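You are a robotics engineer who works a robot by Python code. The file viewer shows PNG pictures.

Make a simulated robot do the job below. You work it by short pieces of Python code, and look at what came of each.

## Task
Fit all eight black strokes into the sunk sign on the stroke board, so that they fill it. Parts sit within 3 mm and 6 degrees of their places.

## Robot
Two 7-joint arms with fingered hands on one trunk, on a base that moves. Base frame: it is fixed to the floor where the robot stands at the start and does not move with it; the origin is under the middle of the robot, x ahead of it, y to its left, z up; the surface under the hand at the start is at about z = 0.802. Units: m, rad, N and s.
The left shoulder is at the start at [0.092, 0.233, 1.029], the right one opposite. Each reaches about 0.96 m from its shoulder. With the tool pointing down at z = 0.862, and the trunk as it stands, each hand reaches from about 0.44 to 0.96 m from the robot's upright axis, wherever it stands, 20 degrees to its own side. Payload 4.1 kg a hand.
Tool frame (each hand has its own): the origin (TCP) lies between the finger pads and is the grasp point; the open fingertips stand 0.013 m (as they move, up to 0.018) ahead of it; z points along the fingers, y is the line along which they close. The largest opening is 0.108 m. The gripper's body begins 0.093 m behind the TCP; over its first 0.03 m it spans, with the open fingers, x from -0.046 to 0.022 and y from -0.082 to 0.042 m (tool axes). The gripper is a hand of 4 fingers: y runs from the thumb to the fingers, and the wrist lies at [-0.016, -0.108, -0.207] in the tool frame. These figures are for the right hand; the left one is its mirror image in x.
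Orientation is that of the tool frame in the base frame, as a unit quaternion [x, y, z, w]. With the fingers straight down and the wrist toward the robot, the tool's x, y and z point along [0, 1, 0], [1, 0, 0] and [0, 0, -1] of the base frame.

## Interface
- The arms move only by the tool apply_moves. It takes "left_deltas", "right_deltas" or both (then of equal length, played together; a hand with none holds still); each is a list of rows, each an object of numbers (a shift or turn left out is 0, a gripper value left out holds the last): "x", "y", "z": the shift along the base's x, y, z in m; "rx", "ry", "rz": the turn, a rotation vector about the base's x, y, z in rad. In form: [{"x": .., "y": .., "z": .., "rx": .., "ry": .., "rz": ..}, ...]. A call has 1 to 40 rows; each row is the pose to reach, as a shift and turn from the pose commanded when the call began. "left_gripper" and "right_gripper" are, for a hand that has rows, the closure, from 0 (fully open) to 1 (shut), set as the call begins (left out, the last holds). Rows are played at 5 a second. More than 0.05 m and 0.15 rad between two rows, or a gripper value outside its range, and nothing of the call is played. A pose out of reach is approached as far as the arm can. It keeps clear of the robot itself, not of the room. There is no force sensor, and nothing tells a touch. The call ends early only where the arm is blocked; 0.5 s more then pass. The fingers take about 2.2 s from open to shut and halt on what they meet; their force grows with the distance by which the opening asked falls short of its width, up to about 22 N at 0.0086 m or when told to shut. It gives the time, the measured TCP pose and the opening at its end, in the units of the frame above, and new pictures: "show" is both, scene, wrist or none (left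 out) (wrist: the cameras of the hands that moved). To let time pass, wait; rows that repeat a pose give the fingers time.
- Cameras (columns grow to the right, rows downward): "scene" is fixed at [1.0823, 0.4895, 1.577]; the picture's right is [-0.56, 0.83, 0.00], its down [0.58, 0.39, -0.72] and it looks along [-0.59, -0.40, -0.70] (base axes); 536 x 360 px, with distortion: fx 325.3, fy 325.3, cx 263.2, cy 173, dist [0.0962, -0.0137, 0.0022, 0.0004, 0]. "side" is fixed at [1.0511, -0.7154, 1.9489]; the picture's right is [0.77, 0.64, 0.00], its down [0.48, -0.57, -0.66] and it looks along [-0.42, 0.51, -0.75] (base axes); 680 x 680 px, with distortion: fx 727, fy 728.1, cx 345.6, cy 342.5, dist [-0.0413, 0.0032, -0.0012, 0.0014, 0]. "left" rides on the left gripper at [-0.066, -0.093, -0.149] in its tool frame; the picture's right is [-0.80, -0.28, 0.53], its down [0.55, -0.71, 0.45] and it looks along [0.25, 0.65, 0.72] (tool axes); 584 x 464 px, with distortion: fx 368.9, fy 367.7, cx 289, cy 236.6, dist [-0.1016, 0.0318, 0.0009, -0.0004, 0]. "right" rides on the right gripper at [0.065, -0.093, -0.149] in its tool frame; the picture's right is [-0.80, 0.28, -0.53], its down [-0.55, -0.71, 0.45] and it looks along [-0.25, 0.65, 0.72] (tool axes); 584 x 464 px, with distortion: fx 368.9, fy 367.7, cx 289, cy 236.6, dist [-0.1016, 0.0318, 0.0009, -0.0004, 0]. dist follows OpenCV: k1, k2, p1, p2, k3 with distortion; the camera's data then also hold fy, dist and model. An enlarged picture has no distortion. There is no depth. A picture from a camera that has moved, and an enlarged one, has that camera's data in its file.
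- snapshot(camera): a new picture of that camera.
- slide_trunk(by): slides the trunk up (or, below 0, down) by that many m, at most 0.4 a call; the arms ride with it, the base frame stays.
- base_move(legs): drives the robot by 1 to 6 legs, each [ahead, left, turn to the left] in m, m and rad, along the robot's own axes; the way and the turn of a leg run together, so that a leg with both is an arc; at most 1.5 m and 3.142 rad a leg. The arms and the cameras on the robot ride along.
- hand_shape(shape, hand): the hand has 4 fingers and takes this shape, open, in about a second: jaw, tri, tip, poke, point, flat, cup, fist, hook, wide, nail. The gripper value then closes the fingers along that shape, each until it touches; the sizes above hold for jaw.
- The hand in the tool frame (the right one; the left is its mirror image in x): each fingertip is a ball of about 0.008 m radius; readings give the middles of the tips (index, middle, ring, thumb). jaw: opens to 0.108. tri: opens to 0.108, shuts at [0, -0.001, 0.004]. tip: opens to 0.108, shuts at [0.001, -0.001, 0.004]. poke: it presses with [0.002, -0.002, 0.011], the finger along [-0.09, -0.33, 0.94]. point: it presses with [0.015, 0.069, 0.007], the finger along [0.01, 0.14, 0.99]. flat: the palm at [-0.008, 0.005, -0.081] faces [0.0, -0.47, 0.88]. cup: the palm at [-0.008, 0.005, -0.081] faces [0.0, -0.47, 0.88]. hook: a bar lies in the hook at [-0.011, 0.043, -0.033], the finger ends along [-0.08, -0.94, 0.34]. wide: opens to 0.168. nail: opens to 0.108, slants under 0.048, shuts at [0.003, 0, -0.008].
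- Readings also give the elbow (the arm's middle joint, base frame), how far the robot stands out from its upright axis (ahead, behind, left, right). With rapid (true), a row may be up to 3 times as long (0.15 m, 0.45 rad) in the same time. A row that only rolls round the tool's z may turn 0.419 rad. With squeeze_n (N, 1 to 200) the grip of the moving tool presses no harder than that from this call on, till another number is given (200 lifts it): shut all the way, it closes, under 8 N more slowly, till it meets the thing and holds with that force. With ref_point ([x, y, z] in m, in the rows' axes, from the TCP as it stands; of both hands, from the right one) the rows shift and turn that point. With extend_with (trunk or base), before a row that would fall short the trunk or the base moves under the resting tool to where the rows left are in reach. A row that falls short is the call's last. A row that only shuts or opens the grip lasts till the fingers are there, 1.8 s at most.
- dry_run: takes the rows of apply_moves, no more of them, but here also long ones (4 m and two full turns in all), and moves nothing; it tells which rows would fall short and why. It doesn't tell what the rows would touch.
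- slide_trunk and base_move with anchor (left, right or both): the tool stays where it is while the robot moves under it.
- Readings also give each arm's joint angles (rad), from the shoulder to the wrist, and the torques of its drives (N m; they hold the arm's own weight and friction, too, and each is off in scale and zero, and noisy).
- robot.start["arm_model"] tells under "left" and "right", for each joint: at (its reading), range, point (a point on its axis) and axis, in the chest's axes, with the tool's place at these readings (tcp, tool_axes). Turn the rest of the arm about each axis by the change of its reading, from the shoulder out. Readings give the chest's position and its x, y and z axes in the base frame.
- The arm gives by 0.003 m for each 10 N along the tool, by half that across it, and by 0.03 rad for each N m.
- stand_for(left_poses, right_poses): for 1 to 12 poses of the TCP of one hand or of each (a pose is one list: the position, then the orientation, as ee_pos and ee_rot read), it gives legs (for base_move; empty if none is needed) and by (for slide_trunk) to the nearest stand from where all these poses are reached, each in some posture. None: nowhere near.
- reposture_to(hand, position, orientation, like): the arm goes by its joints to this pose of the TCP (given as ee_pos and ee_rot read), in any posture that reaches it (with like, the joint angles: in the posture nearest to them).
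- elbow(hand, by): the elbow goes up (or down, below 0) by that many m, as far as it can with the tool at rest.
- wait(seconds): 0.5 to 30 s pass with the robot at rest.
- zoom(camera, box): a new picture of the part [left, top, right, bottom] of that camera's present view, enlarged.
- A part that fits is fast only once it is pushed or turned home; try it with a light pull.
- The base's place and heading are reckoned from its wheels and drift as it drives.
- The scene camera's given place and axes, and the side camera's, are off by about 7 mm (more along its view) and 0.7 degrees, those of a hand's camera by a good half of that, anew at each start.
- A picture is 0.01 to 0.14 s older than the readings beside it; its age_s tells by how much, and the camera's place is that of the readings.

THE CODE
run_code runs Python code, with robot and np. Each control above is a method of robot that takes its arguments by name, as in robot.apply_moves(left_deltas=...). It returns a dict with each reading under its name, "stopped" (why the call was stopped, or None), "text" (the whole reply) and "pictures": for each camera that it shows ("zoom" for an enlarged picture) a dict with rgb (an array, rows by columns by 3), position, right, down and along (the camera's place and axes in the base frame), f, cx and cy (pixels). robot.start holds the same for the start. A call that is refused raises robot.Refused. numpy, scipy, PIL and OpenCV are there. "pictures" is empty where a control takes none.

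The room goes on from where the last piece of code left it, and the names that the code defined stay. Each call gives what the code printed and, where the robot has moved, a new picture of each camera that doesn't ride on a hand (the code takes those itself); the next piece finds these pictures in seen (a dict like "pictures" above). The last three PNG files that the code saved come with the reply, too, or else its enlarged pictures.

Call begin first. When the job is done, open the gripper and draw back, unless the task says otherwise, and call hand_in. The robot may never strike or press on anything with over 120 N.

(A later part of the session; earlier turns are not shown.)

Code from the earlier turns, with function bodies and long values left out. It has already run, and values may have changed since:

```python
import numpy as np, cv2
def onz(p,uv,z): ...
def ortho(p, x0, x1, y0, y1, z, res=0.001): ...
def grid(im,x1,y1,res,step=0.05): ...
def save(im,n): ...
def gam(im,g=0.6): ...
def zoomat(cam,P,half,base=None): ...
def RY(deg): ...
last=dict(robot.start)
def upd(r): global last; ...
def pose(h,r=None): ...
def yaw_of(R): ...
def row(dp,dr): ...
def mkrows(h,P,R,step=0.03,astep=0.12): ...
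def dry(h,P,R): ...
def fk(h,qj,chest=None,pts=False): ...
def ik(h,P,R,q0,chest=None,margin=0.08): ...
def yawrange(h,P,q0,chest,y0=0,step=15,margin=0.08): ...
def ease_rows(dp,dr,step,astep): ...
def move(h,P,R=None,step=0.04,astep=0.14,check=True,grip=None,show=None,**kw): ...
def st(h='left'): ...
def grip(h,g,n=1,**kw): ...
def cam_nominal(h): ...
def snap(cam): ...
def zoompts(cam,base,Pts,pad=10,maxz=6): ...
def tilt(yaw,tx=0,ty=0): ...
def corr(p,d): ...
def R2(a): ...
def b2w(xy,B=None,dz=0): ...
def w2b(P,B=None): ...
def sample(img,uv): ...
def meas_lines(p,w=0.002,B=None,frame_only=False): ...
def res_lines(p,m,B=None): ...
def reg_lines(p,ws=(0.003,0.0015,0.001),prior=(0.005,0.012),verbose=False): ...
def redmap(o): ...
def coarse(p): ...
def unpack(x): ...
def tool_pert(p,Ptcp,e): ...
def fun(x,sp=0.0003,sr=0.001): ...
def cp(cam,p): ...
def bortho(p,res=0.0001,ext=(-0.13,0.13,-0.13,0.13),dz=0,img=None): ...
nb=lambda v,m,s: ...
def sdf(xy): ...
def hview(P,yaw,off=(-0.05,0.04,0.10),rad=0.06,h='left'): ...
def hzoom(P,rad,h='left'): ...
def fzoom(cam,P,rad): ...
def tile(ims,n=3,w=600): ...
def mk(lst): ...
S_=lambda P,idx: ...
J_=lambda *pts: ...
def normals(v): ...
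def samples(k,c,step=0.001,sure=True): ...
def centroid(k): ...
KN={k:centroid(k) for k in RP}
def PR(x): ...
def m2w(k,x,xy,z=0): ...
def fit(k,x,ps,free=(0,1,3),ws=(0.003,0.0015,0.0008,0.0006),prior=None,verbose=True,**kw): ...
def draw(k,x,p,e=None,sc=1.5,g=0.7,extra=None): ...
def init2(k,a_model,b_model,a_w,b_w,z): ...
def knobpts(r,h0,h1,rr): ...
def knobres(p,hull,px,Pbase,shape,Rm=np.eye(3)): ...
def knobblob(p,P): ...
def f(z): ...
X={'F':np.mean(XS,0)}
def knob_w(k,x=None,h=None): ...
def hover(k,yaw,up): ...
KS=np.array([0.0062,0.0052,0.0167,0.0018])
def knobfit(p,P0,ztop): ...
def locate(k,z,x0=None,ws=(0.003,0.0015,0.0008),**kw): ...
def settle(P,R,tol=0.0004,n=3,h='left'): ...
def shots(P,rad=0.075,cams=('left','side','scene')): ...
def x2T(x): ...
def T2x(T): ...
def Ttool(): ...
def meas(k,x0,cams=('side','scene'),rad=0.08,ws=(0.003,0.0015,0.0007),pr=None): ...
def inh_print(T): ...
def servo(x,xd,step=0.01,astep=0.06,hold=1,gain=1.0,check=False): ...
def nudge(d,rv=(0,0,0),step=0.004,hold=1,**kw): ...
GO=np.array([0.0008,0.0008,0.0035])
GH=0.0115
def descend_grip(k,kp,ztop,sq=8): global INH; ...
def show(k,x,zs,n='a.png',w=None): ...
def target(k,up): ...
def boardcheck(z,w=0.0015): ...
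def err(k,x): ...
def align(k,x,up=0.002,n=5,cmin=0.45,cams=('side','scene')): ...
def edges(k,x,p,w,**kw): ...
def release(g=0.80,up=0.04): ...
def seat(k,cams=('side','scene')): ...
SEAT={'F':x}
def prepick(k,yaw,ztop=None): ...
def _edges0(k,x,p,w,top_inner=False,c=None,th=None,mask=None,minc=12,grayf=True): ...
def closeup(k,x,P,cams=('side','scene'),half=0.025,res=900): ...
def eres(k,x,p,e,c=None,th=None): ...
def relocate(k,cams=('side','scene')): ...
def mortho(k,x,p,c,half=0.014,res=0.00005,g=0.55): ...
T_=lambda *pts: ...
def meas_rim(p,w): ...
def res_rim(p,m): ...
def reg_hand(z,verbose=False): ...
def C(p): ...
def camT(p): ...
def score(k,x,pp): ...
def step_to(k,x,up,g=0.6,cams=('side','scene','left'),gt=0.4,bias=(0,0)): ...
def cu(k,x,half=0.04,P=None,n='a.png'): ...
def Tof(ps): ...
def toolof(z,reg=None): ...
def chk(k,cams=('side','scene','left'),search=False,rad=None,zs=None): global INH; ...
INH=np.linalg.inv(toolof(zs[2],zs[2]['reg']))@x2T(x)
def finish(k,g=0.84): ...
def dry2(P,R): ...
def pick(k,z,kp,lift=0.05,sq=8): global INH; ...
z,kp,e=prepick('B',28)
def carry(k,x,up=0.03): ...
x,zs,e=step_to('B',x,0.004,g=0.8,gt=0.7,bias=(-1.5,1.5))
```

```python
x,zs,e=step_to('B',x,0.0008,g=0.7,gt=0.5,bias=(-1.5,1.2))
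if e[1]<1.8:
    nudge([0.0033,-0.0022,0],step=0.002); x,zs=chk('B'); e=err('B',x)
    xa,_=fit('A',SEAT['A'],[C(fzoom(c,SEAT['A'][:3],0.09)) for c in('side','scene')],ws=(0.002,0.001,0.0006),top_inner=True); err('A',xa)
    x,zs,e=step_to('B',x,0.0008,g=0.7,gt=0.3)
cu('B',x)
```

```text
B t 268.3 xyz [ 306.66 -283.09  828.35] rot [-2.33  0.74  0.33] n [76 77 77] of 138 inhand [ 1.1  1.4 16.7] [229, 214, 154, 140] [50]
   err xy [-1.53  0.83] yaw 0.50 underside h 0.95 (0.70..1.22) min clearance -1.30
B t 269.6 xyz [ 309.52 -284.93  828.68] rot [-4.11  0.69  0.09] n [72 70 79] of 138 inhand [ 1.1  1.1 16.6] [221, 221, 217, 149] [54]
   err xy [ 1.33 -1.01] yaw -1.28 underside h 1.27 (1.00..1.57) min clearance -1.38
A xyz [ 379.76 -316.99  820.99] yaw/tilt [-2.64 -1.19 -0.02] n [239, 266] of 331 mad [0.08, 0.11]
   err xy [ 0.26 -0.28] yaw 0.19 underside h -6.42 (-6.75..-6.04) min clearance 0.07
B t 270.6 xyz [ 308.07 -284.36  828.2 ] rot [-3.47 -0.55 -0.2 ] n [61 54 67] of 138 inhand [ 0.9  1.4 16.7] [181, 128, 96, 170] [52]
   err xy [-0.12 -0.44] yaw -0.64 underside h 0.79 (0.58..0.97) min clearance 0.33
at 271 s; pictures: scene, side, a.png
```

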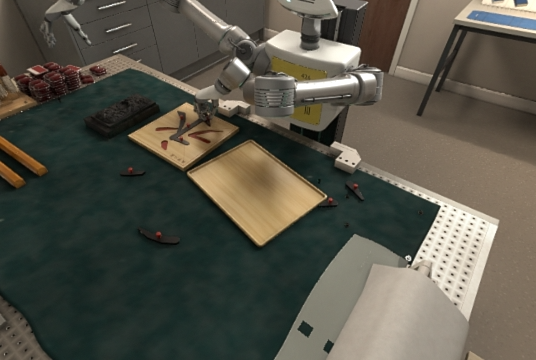

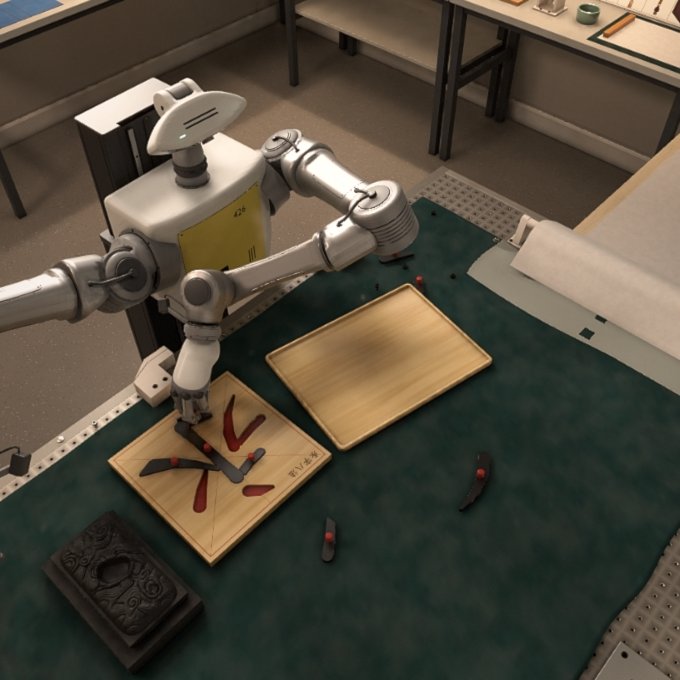

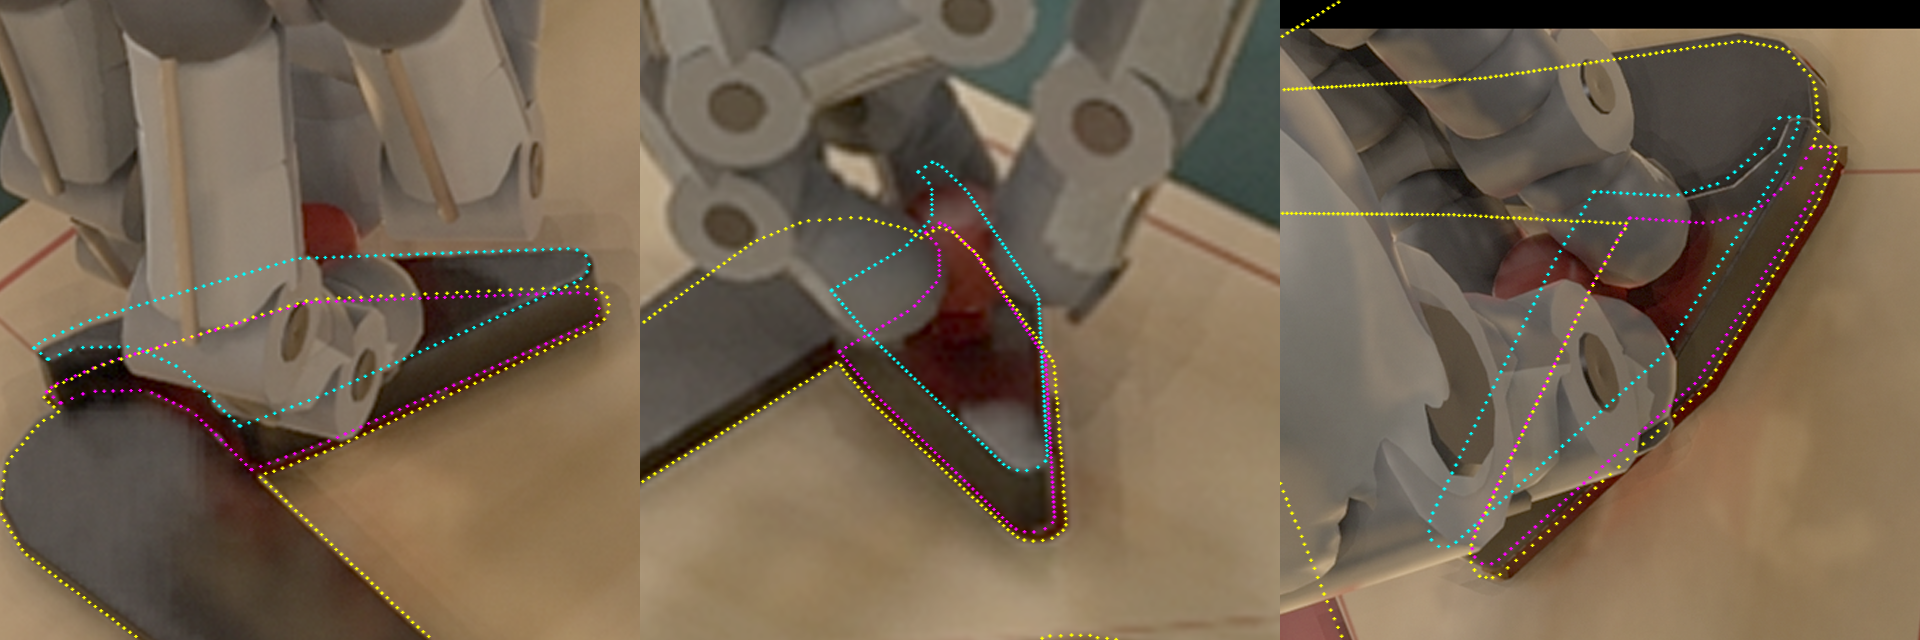

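```python
SEAT['A']=xa
nudge([0,0.0003,-0.003],[0,0,np.radians(0.4)]); x,zs=chk('B'); e=err('B',x)
if e[3]<-1.0:
    nudge([0,0,(-5.8-e[1])/1000]); x,zs=chk('B'); e=err('B',x)
cu('B',x)
if e[1]<-4.5 and e[3]<-3: x,zs=finish('B')
```

```text
B t 271.7 xyz [ 308.36 -283.87  824.92] rot [-2.46 -0.25 -0.17] n [52 27 30] of 138 inhand [ 0.7  1.2 17. ] [108, 109, 98, 62] [53]
   err xy [0.16 0.05] yaw 0.37 underside h -2.49 (-2.56..-2.40) min clearance 0.31
B t 272.8 xyz [ 308.45 -284.31  822.28] rot [-2.58 -1.   -1.48] n [56 26 32] of 138 inhand [ 0.8  1.  16.8] [113, 96, 78, 105] [52]
   err xy [ 0.26 -0.39] yaw 0.25 underside h -5.13 (-5.44..-4.71) min clearance 0.02
B xyz [ 308.58 -283.06  821.19] yaw/tilt [-3.49 -1.32 -1.36] n [93, 50] of 138 mad [0.1, 0.08]
   err xy [0.38 0.86] yaw -0.66 underside h -6.22 (-6.53..-5.72) min clearance -0.09
   board in side 122 shift mm [ 0.06 -0.01] deg 0.001 mad 0.01
   board in scene 167 shift mm [0.15 0.05] deg 0.003 mad 0.03
at 281 s; pictures: scene, side, a.png, b.png
```

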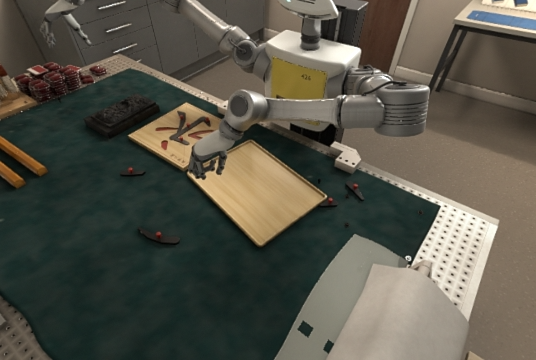

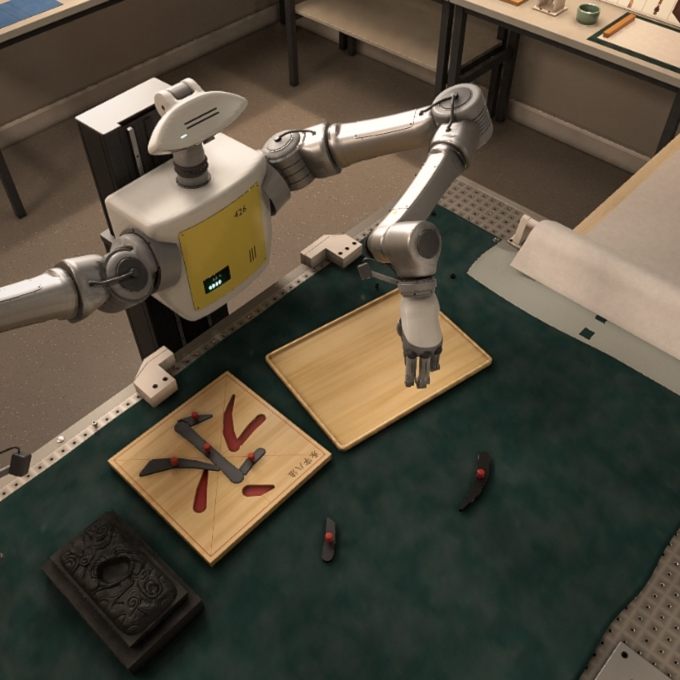

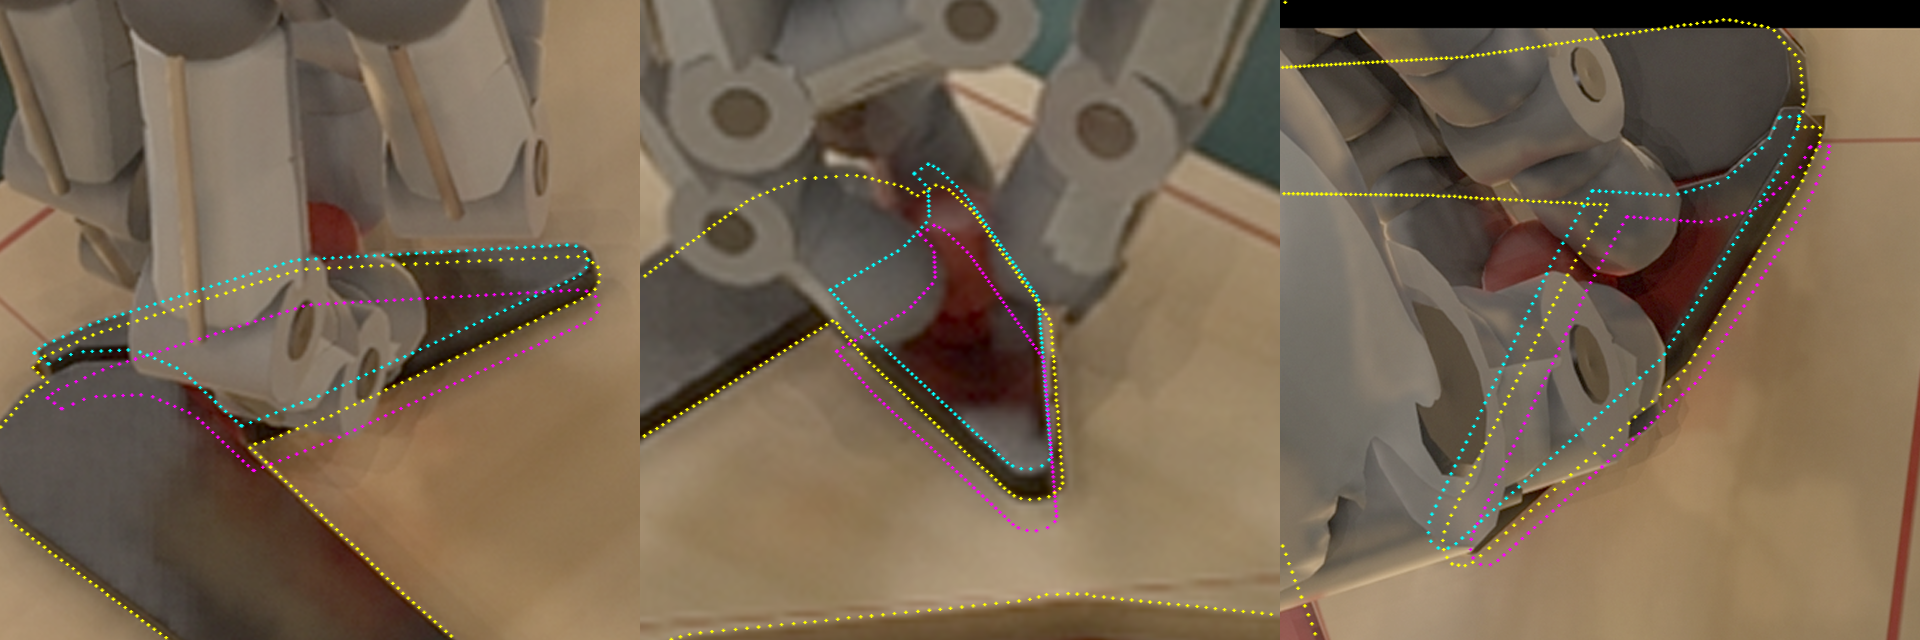

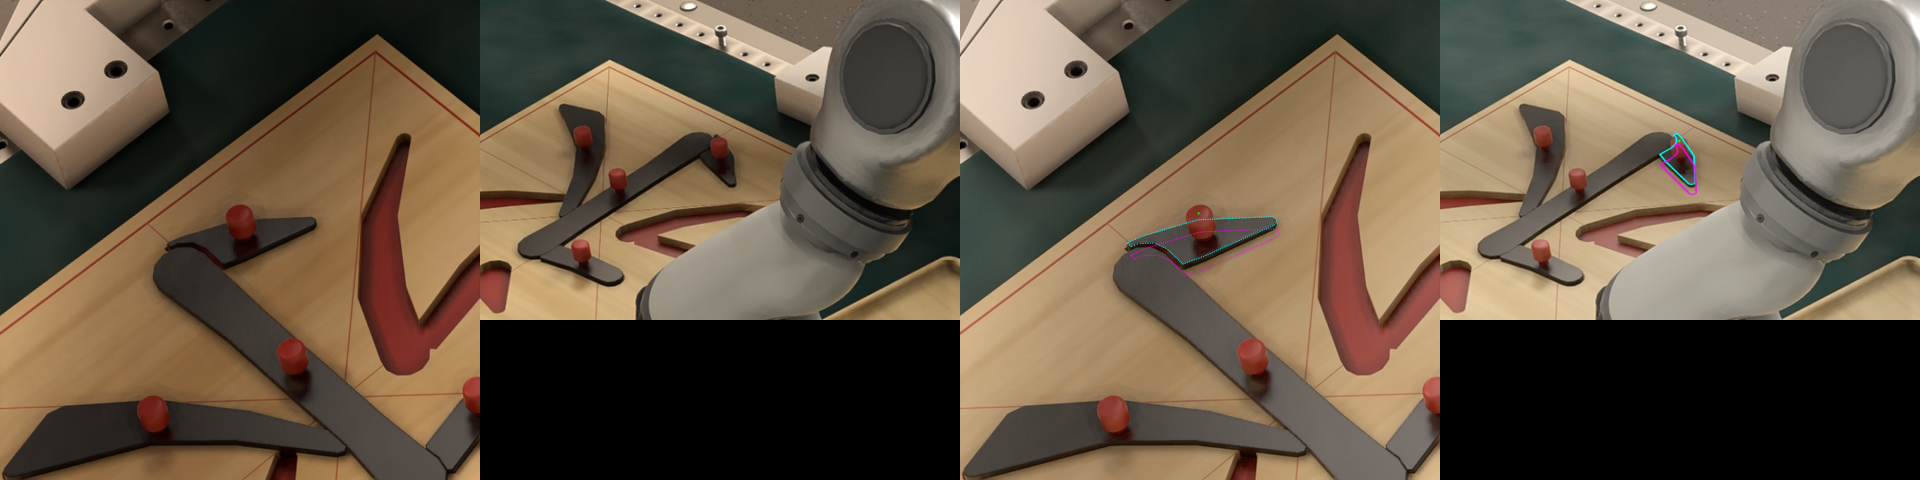

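```python
move('left',[0.70,0.10,0.93],RY(10))
X['C'][2]=0.811; relocate('C')
z,kp,e=prepick('C',40)
save(draw('C',X['C'],C(z),extra=knobpts(*KS)[::5]+np.r_[kp,0.811]),'b.png')
if e<0.4:
    pick('C',z,kp,lift=0.055)
    move('left',[0.55,0.02,0.885],RY(-90),step=0.03,astep=0.1)
    x,zs=chk('C',search=True); show('C',x,zs); print(last['left_gripper_width'],last['left_fingertips'])
```

```text
knob moved [-0.   0.4] res 0.32
C xyz [790.27 -37.36 811.  ] yaw/tilt [144.28   0.     0.  ] n [183, 201] of 266 mad [0.11, 0.19]
left [ 0.7899 -0.0365  0.8551] yaw 39.79 tilt(0.26,0.01) w 0.0265 q [ 1.83  0.26 -1.74  1.08  1.38 -1.45  1.9 ] elb [0.4588, 0.1618, 1.1059] chest [0.0035, -0.0033, 1.0082] t 286.5
knob [788.9 -34.3] expected [790.8 -35.8 822.5] res 0.25
d [ -0.0277   0.5083 -29.2597] now [ 0.7891 -0.0365  0.8246]
0.0026 [[-0.0103, 0.0061, 0.004], [0.0103, 0.0102, 0.0037], [0.0268, -0.0052, -0.0711], [-0.001, -0.01, 0.0029]]
C t 301.0 xyz [549.56  21.16 872.64] rot [23.06  1.74 -0.61] n [133 256] of 266 inhand [-0.8 -0.2 13.3] [87, 108, 96, 88] []
0.0021 [[-0.0106, 0.005, 0.0038], [0.0103, 0.0102, 0.0037], [0.0268, -0.0052, -0.0711], [-0.001, -0.01, 0.0029]]
at 301 s; pictures: scene, side, b.png, a.png
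```

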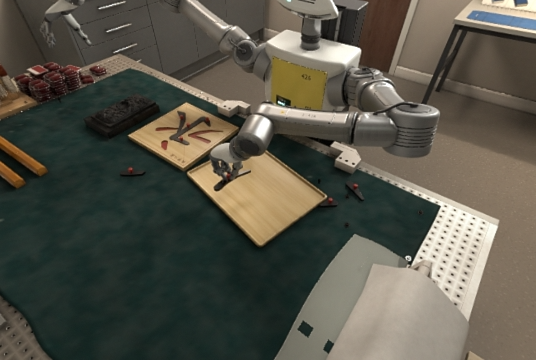

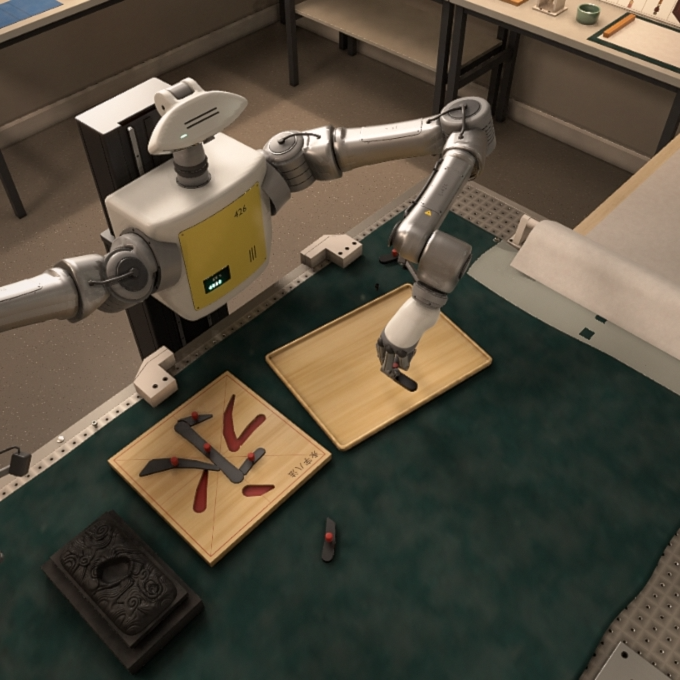

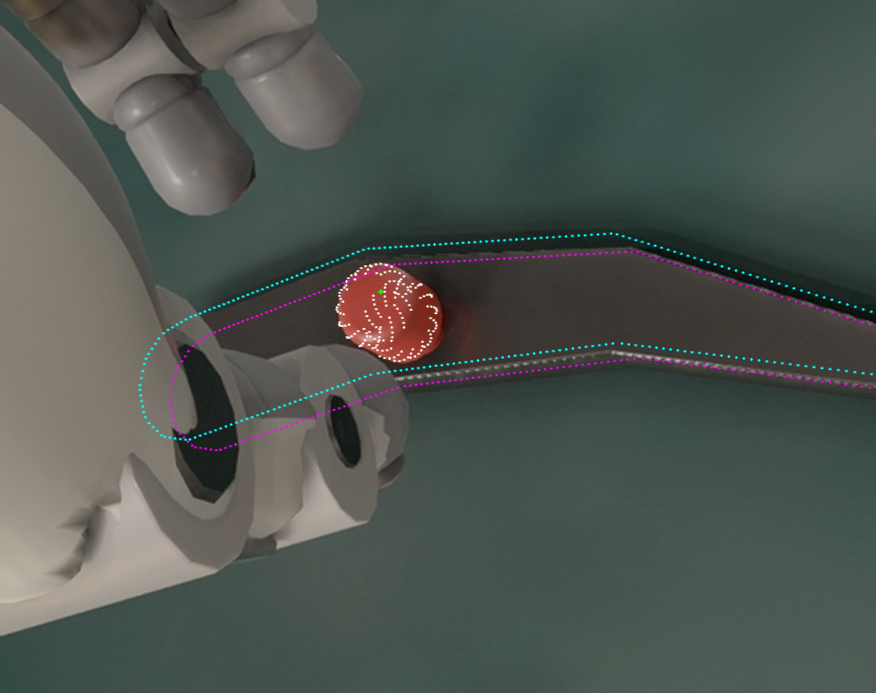

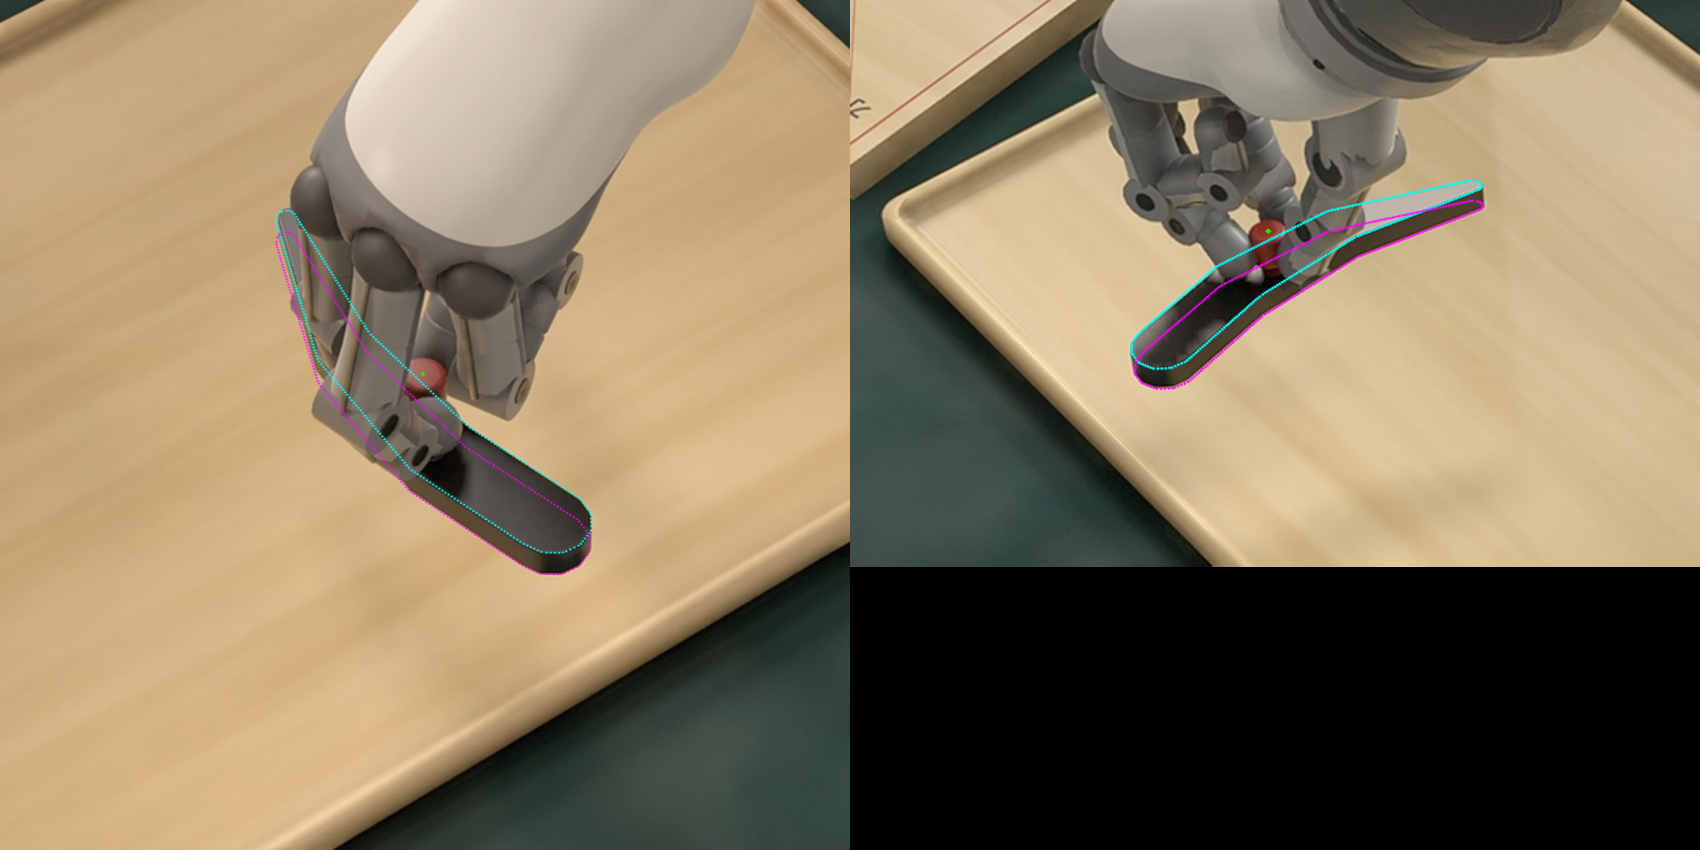

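```python
def insert(k,x,bias=(0,0),nmax=12):
    e=err(k,x); push=0; zs=None; tries=0
    for i in range(nmax):
        c,h,h0,h1=e
        if h<-4.8 and h1<-3.5: return x,zs,True
        inside=h1<-1.2
        if inside: up=-5.8; g=0.3
        elif h>4.5: up=3.0; g=0.8
        elif push>1.0: up=h+(0.5 if push>2 else 0); g=0.7
        elif c>0.0 or tries>=2: up=max(h-2.5,-3.0); g=0.6; tries=0
        else: up=max(min(h,1.5),1.0) if h>0.5 else h; g=0.7; tries+=1
        x,zs,e=step_to(k,x,up/1000,g=g,gt=0.4 if h0>0.3 else 0.2,bias=bias)
        push=max(0,(push if e[1]-up>-0.3 else 0)*0.8+e[1]-up) if e[2]<0.3 else 0
        print('      cmd %.1f push %.1f'%(up,push))
        if push>3: break
    return x,zs,False
x,zs=carry('C',x)
x,zs,e=step_to('C',x,0.010,g=0.9,gt=0.9)
x,zs,ok=insert('C',x,nmax=7)
cu('C',x,0.07); print(ok)
```

```text
left [ 0.3696 -0.2528  0.8712] yaw -115.29 tilt(-1.36,-1.34) w 0.0029 q [ 1.86  0.35 -1.39  1.93  1.9  -0.69 -0.13] elb [0.4592, 0.1851, 1.1429] chest [0.0026, -0.0034, 1.009] t 305.1
C t 305.1 xyz [ 369.54 -252.67  858.02] rot [-4.91 -0.6  -0.12] n [ 91 238 164] of 266 inhand [ 0.4  0.4 13.6] [248, 492, 263, 493] [199]
   err xy [-0.49 -0.58] yaw -2.09 underside h 30.61 (29.88..31.10) min clearance -1.69
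   board in side 75 shift mm [-0.02 -0.01] deg 0.011 mad 0.02
   board in scene 215 shift mm [0.19 0.05] deg 0.006 mad 0.05
C t 307.4 xyz [ 369.22 -252.09  836.71] rot [-3.5   0.46  1.1 ] n [ 92 212 175] of 266 inhand [ 0.3  0.7 13.7] [475, 478, 475, 427] [103]
   err xy [-0.81 -0.  ] yaw -0.67 underside h 9.30 (8.13..10.71) min clearance -0.43
   err xy [-0.81 -0.  ] yaw -0.67 underside h 9.30 (8.13..10.71) min clearance -0.43
C t 308.7 xyz [ 370.75 -251.91  829.76] rot [-3.23  0.63 -1.76] n [ 77 252 170] of 266 inhand [ 0.7  0.7 14.1] [486, 498, 481, 491] [93]
   err xy [0.72 0.18] yaw -0.40 underside h 2.35 (1.43..3.58) min clearance -0.71
      cmd 3.0 push 0.0
C t 309.6 xyz [ 370.21 -252.74  828.91] rot [-1.45  1.   -1.07] n [ 97 236 171] of 266 inhand [ 0.7  0.5 13.8] [483, 498, 503, 443] [92]
   err xy [ 0.18 -0.65] yaw 1.38 underside h 1.50 (1.12..2.03) min clearance -0.74
      cmd 1.5 push 0.0
C t 310.5 xyz [ 370.05 -252.08  829.73] rot [-2.28 -0.11 -0.79] n [ 83 250 164] of 266 inhand [ 0.6  0.4 13.6] [496, 496, 494, 465] [96]
   err xy [0.03 0.02] yaw 0.54 underside h 2.32 (1.51..3.06) min clearance -0.14
      cmd 1.5 push 0.0
C t 311.4 xyz [ 370.5  -251.84  827.07] rot [-2.65 -0.47 -0.31] n [ 65 208 125] of 266 inhand [ 0.8  0.4 13.8] [392, 388, 397, 388] [99]
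   err xy [0.47 0.25] yaw 0.18 underside h -0.34 (-1.08..0.20) min clearance 0.08
      cmd -0.2 push 0.0
C t 312.3 xyz [ 368.83 -251.69  823.94] rot [-3.36 -0.99  0.23] n [ 31 166 111] of 266 inhand [ 0.4  0.6 14.2] [307, 307, 306, 307] [101]
   err xy [-1.2  0.4] yaw -0.53 underside h -3.47 (-4.29..-2.96) min clearance -0.53
      cmd -2.8 push 0.0
C t 313.2 xyz [ 369.77 -251.89  821.95] rot [-3.46  0.17  1.14] n [ 57 166 110] of 266 inhand [ 0.1  0.6 14. ] [332, 264, 267, 252] [94]
   err xy [-0.26  0.21] yaw -0.63 underside h -5.46 (-6.52..-4.30) min clearance 0.01
      cmd -5.8 push 0.3
True
at 313 s; pictures: scene, side, a.png
```

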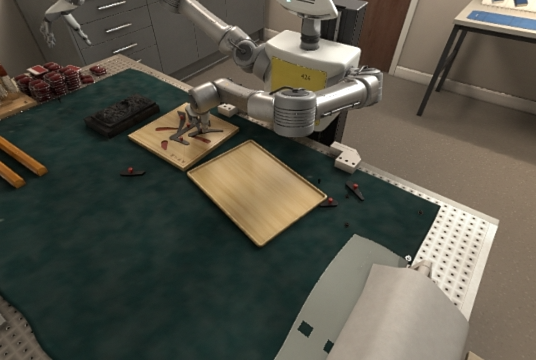

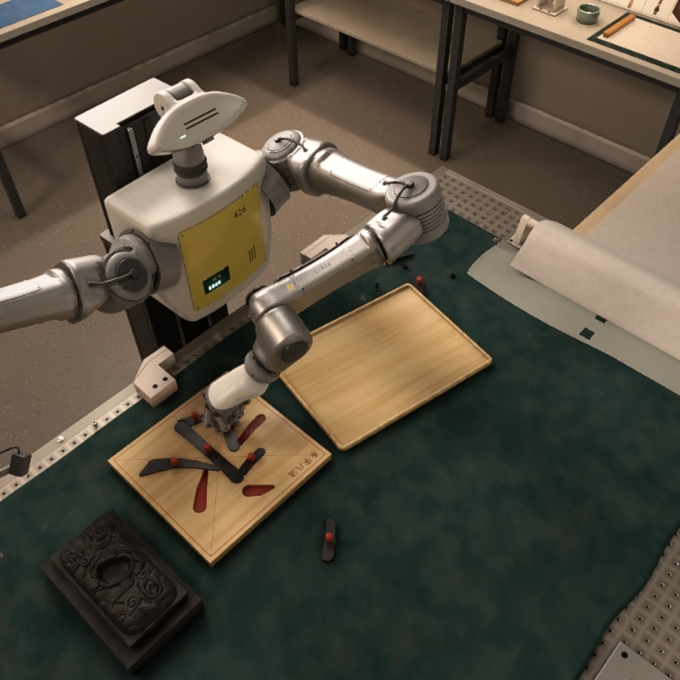

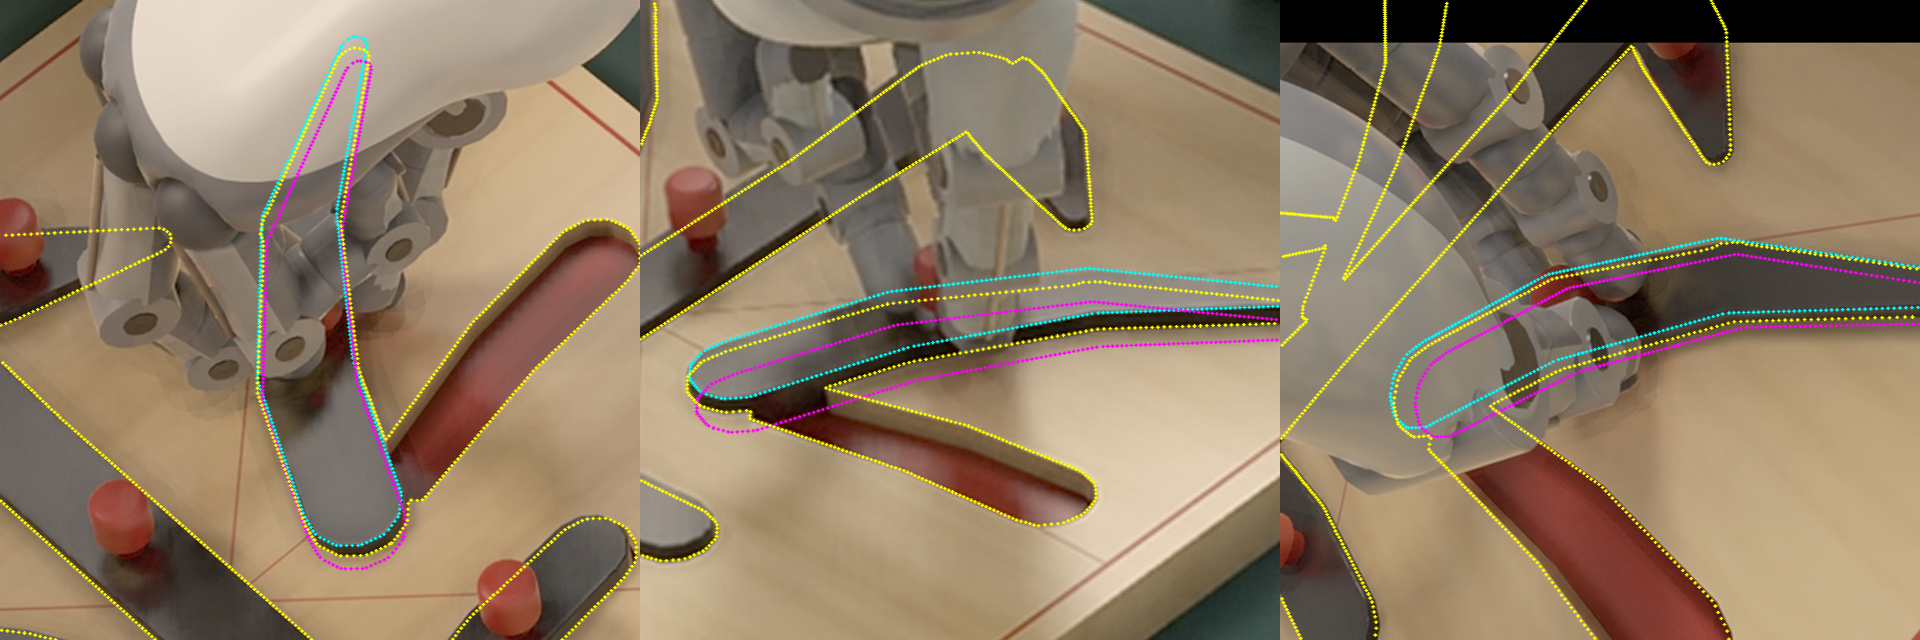

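```python
nudge([0,0,-0.0004],[0,0,np.radians(0.3)])
x,zs=finish('C')
X['E'][2]=0.811; relocate('E')
move('left',[0.66,-0.22,0.93],RY(-50))
z,kp,e=prepick('E',-58)
save(draw('E',X['E'],C(z),extra=knobpts(*KS)[::5]+np.r_[kp,0.811]),'c.png')
if e<0.4:
    pick('E',z,kp,lift=0.06)
    move('left',[0.565,0.085,0.885],RY(-30),step=0.03,astep=0.1)
    x,zs=chk('E',search=True); show('E',x,zs); print(last['left_gripper_width'],last['left_fingertips']); st()
```

```text
C xyz [ 370.25 -252.23  821.12] yaw/tilt [-2.95 -0.4   0.24] n [145, 174] of 266 mad [0.06, 0.04]
   err xy [ 0.23 -0.14] yaw -0.12 underside h -6.29 (-6.50..-6.15) min clearance -0.02
   board in side 141 shift mm [ 0.06 -0.04] deg 0.002 mad 0.01
   board in scene 209 shift mm [ 0.05 -0.03] deg 0.007 mad 0.05
knob moved [ 0.1 -0.4] res 0.20
E xyz [ 662.84 -303.79  811.  ] yaw/tilt [-153.85    0.      0.  ] n [123, 189] of 172 mad [0.2, 0.1]
left [ 0.661  -0.3034  0.8551] yaw -58.06 tilt(0.25,-0.05) w 0.0271 q [ 1.88  0.1  -1.59  1.12  1.66 -0.73  0.46] elb [0.4417, 0.0941, 1.1108] chest [0.0029, -0.0031, 1.0093] t 326.6
knob [ 662.8 -303.9] expected [ 662.8 -303.8  822.5] res 0.13
d [  1.0546  -0.8989 -28.6399] now [ 0.6633 -0.3044  0.8258]
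0.0033 [[-0.0089, 0.0071, 0.0038], [0.0103, 0.0091, 0.0045], [0.0267, -0.006, -0.0704], [-0.0009, -0.0106, 0.0031]]
E t 338.1 xyz [565.46  85.91 870.8 ] rot [-120.24    3.44    1.08] n [140 140] of 172 inhand [ 2.   1.2 15.2] [78, 147, 123, 169] []
0.0013 [[-0.0101, 0.0068, 0.0045], [0.0088, 0.009, 0.004], [0.0274, -0.0034, -0.071], [-0.0016, -0.0112, 0.0031]]
left [0.5634 0.0847 0.886 ] yaw -30.00 tilt(0.08,0.31) w 0.0013 q [ 1.93  1.14 -1.86  2.34  1.05 -0.81  1.35] elb [0.3523, 0.4563, 1.2025] chest [0.0035, -0.0029, 1.0089] t 338.1
at 338 s; pictures: scene, side, b.png, c.png, a.png
```

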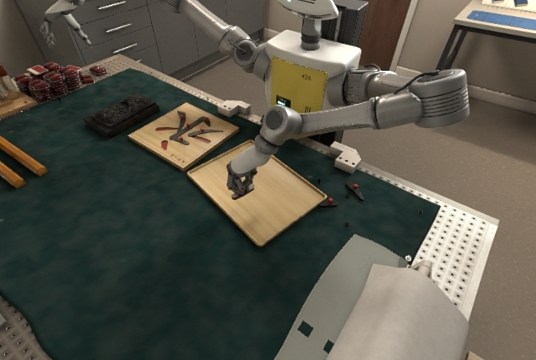

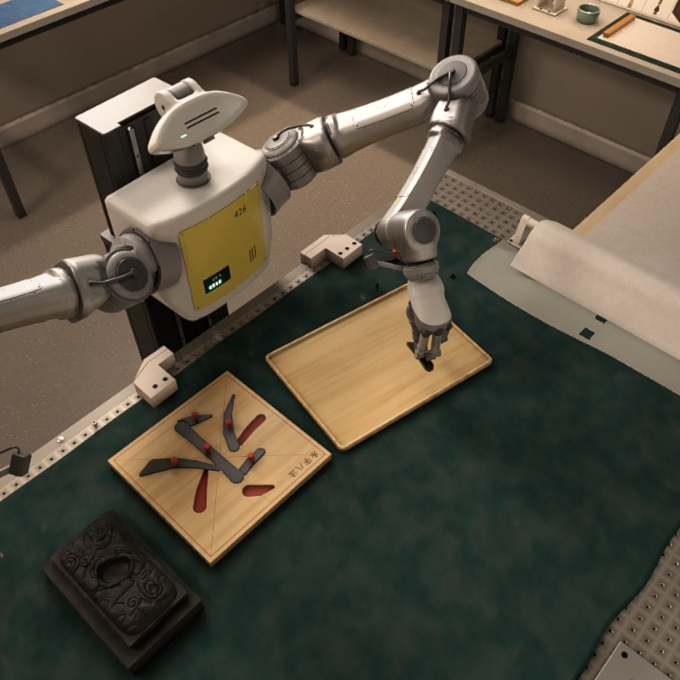

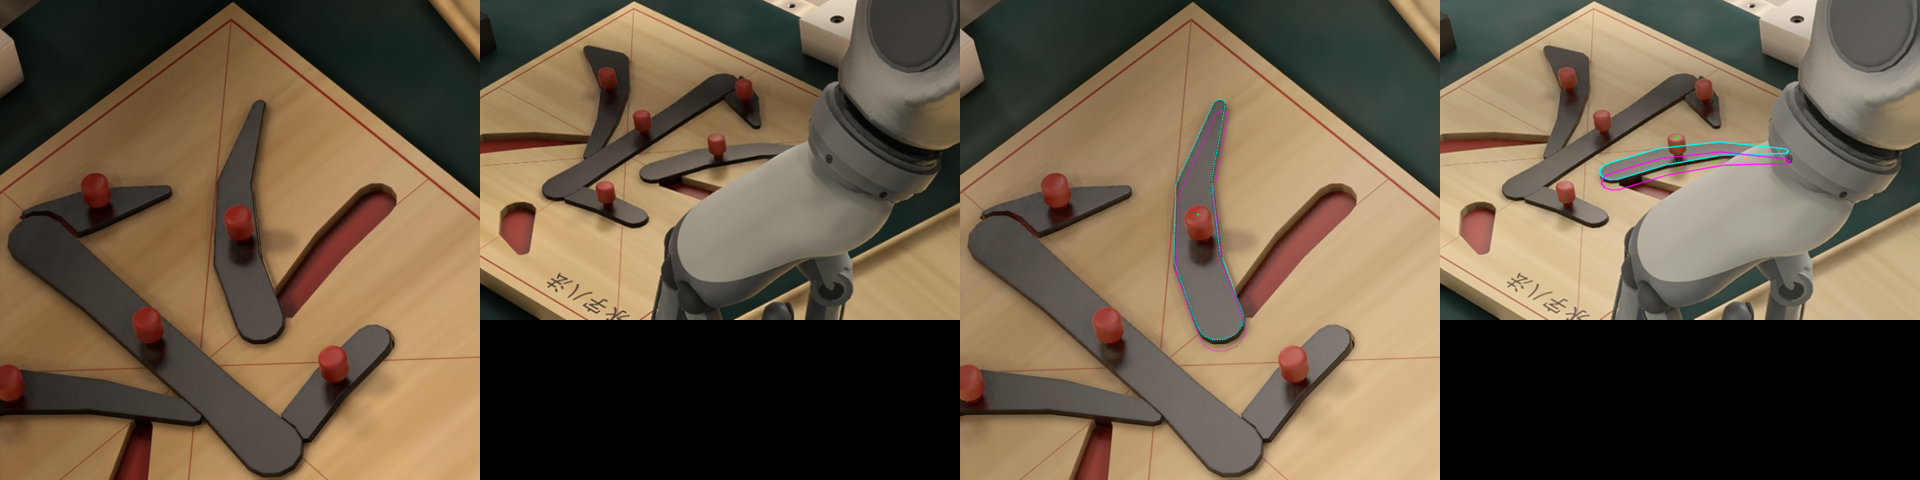

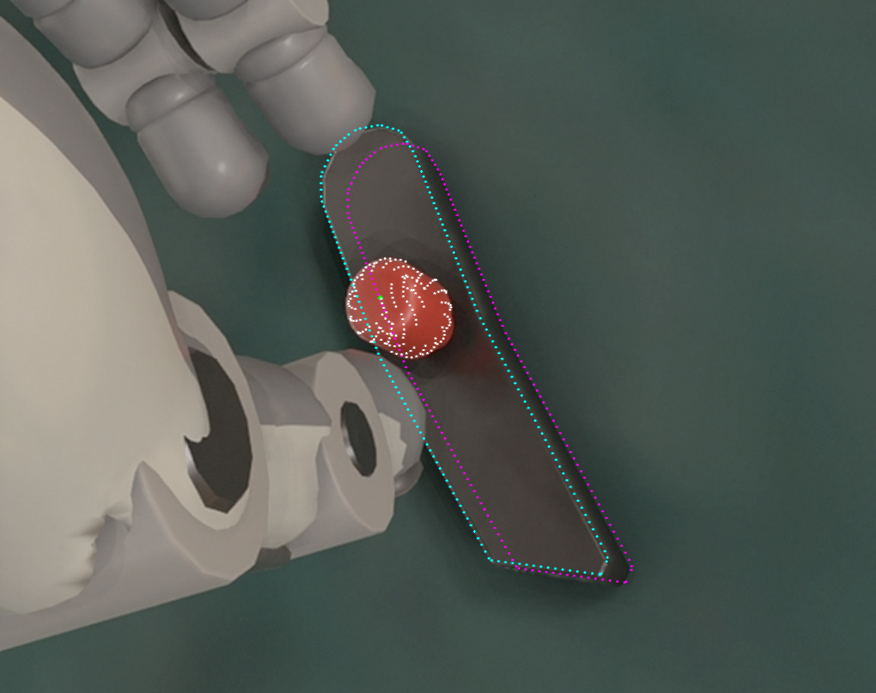

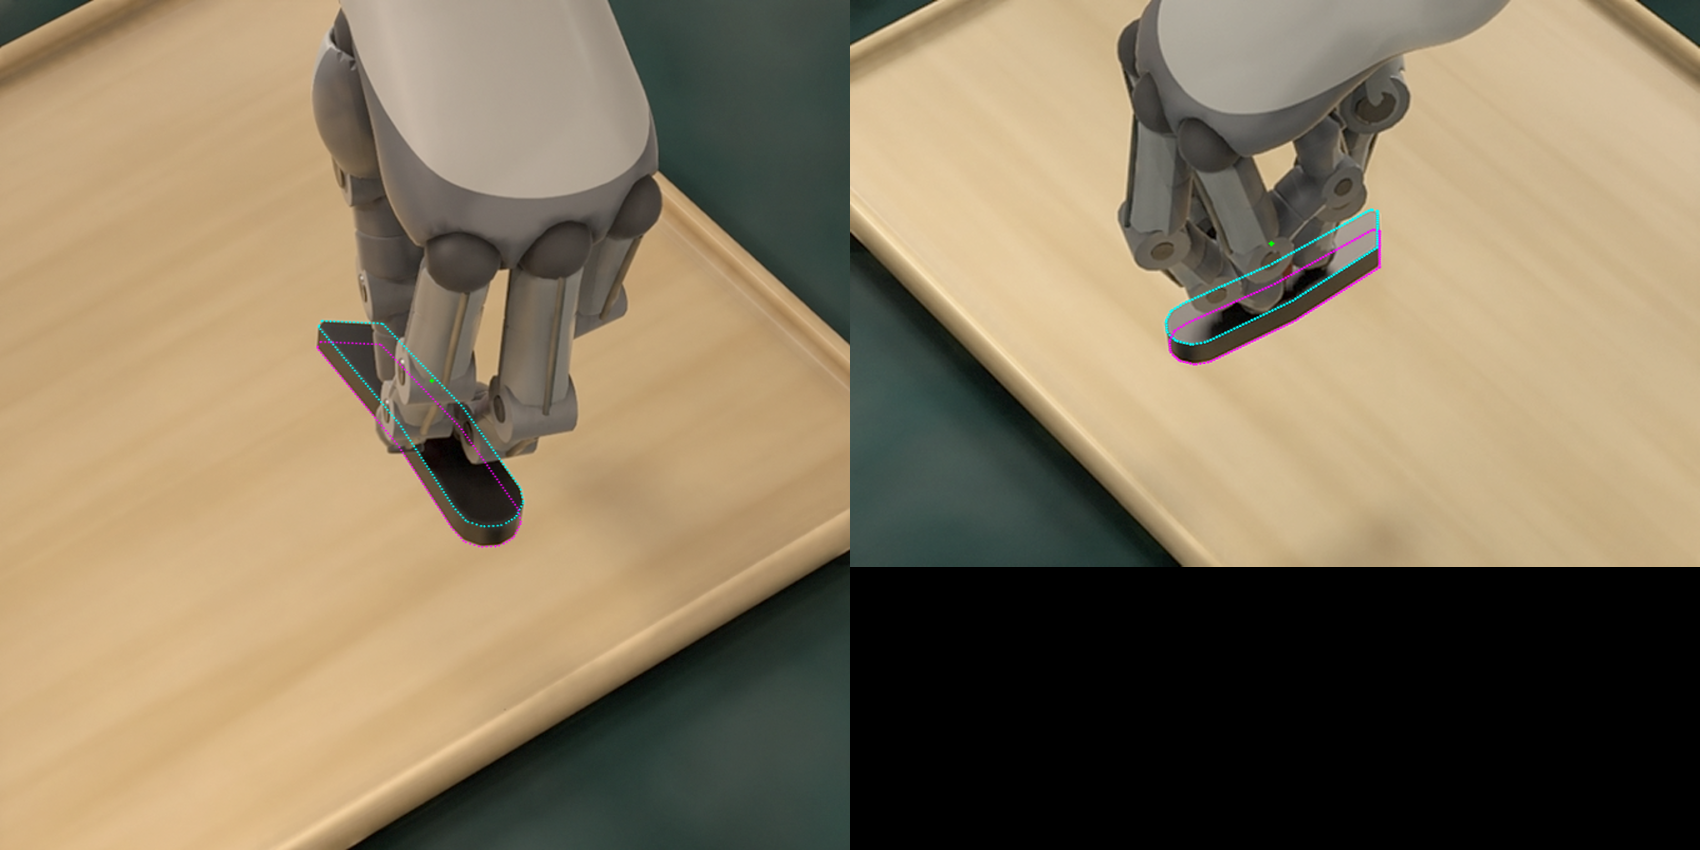

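```python
def setdown(k,x,xy,yaw,zt=0.817):
    servo(x,np.array([xy[0],xy[1],zt+0.008,np.radians(yaw),0,0]),step=0.02,astep=0.1,check=True); x,zs=chk(k)
    if abs(x[2]-zt-0.008)>0.003: raise RuntimeError('height')
    servo(x,np.r_[x[:2],zt+0.0002,x[3],0,0],step=0.003,check=True); x,zs=chk(k)
    release(0.78,0.04); X[k]=np.r_[x[:2],zt,x[3],0,0]; st()
setdown('E',x,(0.572,0.085),-95)
hover('E',-115,0.06); grip('left',0.74,1)
relocate('E',('scene','side')) if False else None
z,kp,e=prepick('E',-115)
xe,_,_=locate('E',z)
save(draw('E',xe,C(z),extra=knobpts(*KS)[::5]+np.r_[kp,0.817]),'c.png')
```

```text
E t 340.2 xyz [571.71  84.88 825.04] rot [-95.88  -3.28   1.01] n [102 105] of 172 inhand [ 3.7 -0.8 13.7] [105, 206, 201, 165] []
E t 341.9 xyz [571.95  85.09 817.87] rot [-95.43   1.2   -0.26] n [137 110] of 172 inhand [ 2.6  1.4 13.6] [135, 246, 138, 180] []
left [0.5699 0.0831 0.8712] yaw -5.03 tilt(3.03,0.60) w 0.0255 q [ 1.9   1.03 -1.83  2.38  0.93 -1.18  1.87] elb [0.3804, 0.4252, 1.1905] chest [0.0034, -0.0021, 1.0063] t 345.7
left [0.5724 0.0865 0.8599] yaw -114.71 tilt(-0.02,-0.11) w 0.0287 q [ 1.67  0.99 -1.44  1.77  2.38 -1.1  -1.07] elb [0.4053, 0.431, 1.1296] chest [0.004, -0.0019, 1.0084] t 352.8
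knob [570.2  84. ] expected [571.9  85.1 828.5] res 0.16
E xyz [570.07  83.75 817.  ] yaw/tilt [-98.44   0.     0.  ] n [131] of 172 mad [0.17]
   knob [570.21  84.  ] res 0.16 in model [-4.89 83.26] was [-4.62 83.15]
at 353 s; pictures: scene, side, c.png
```

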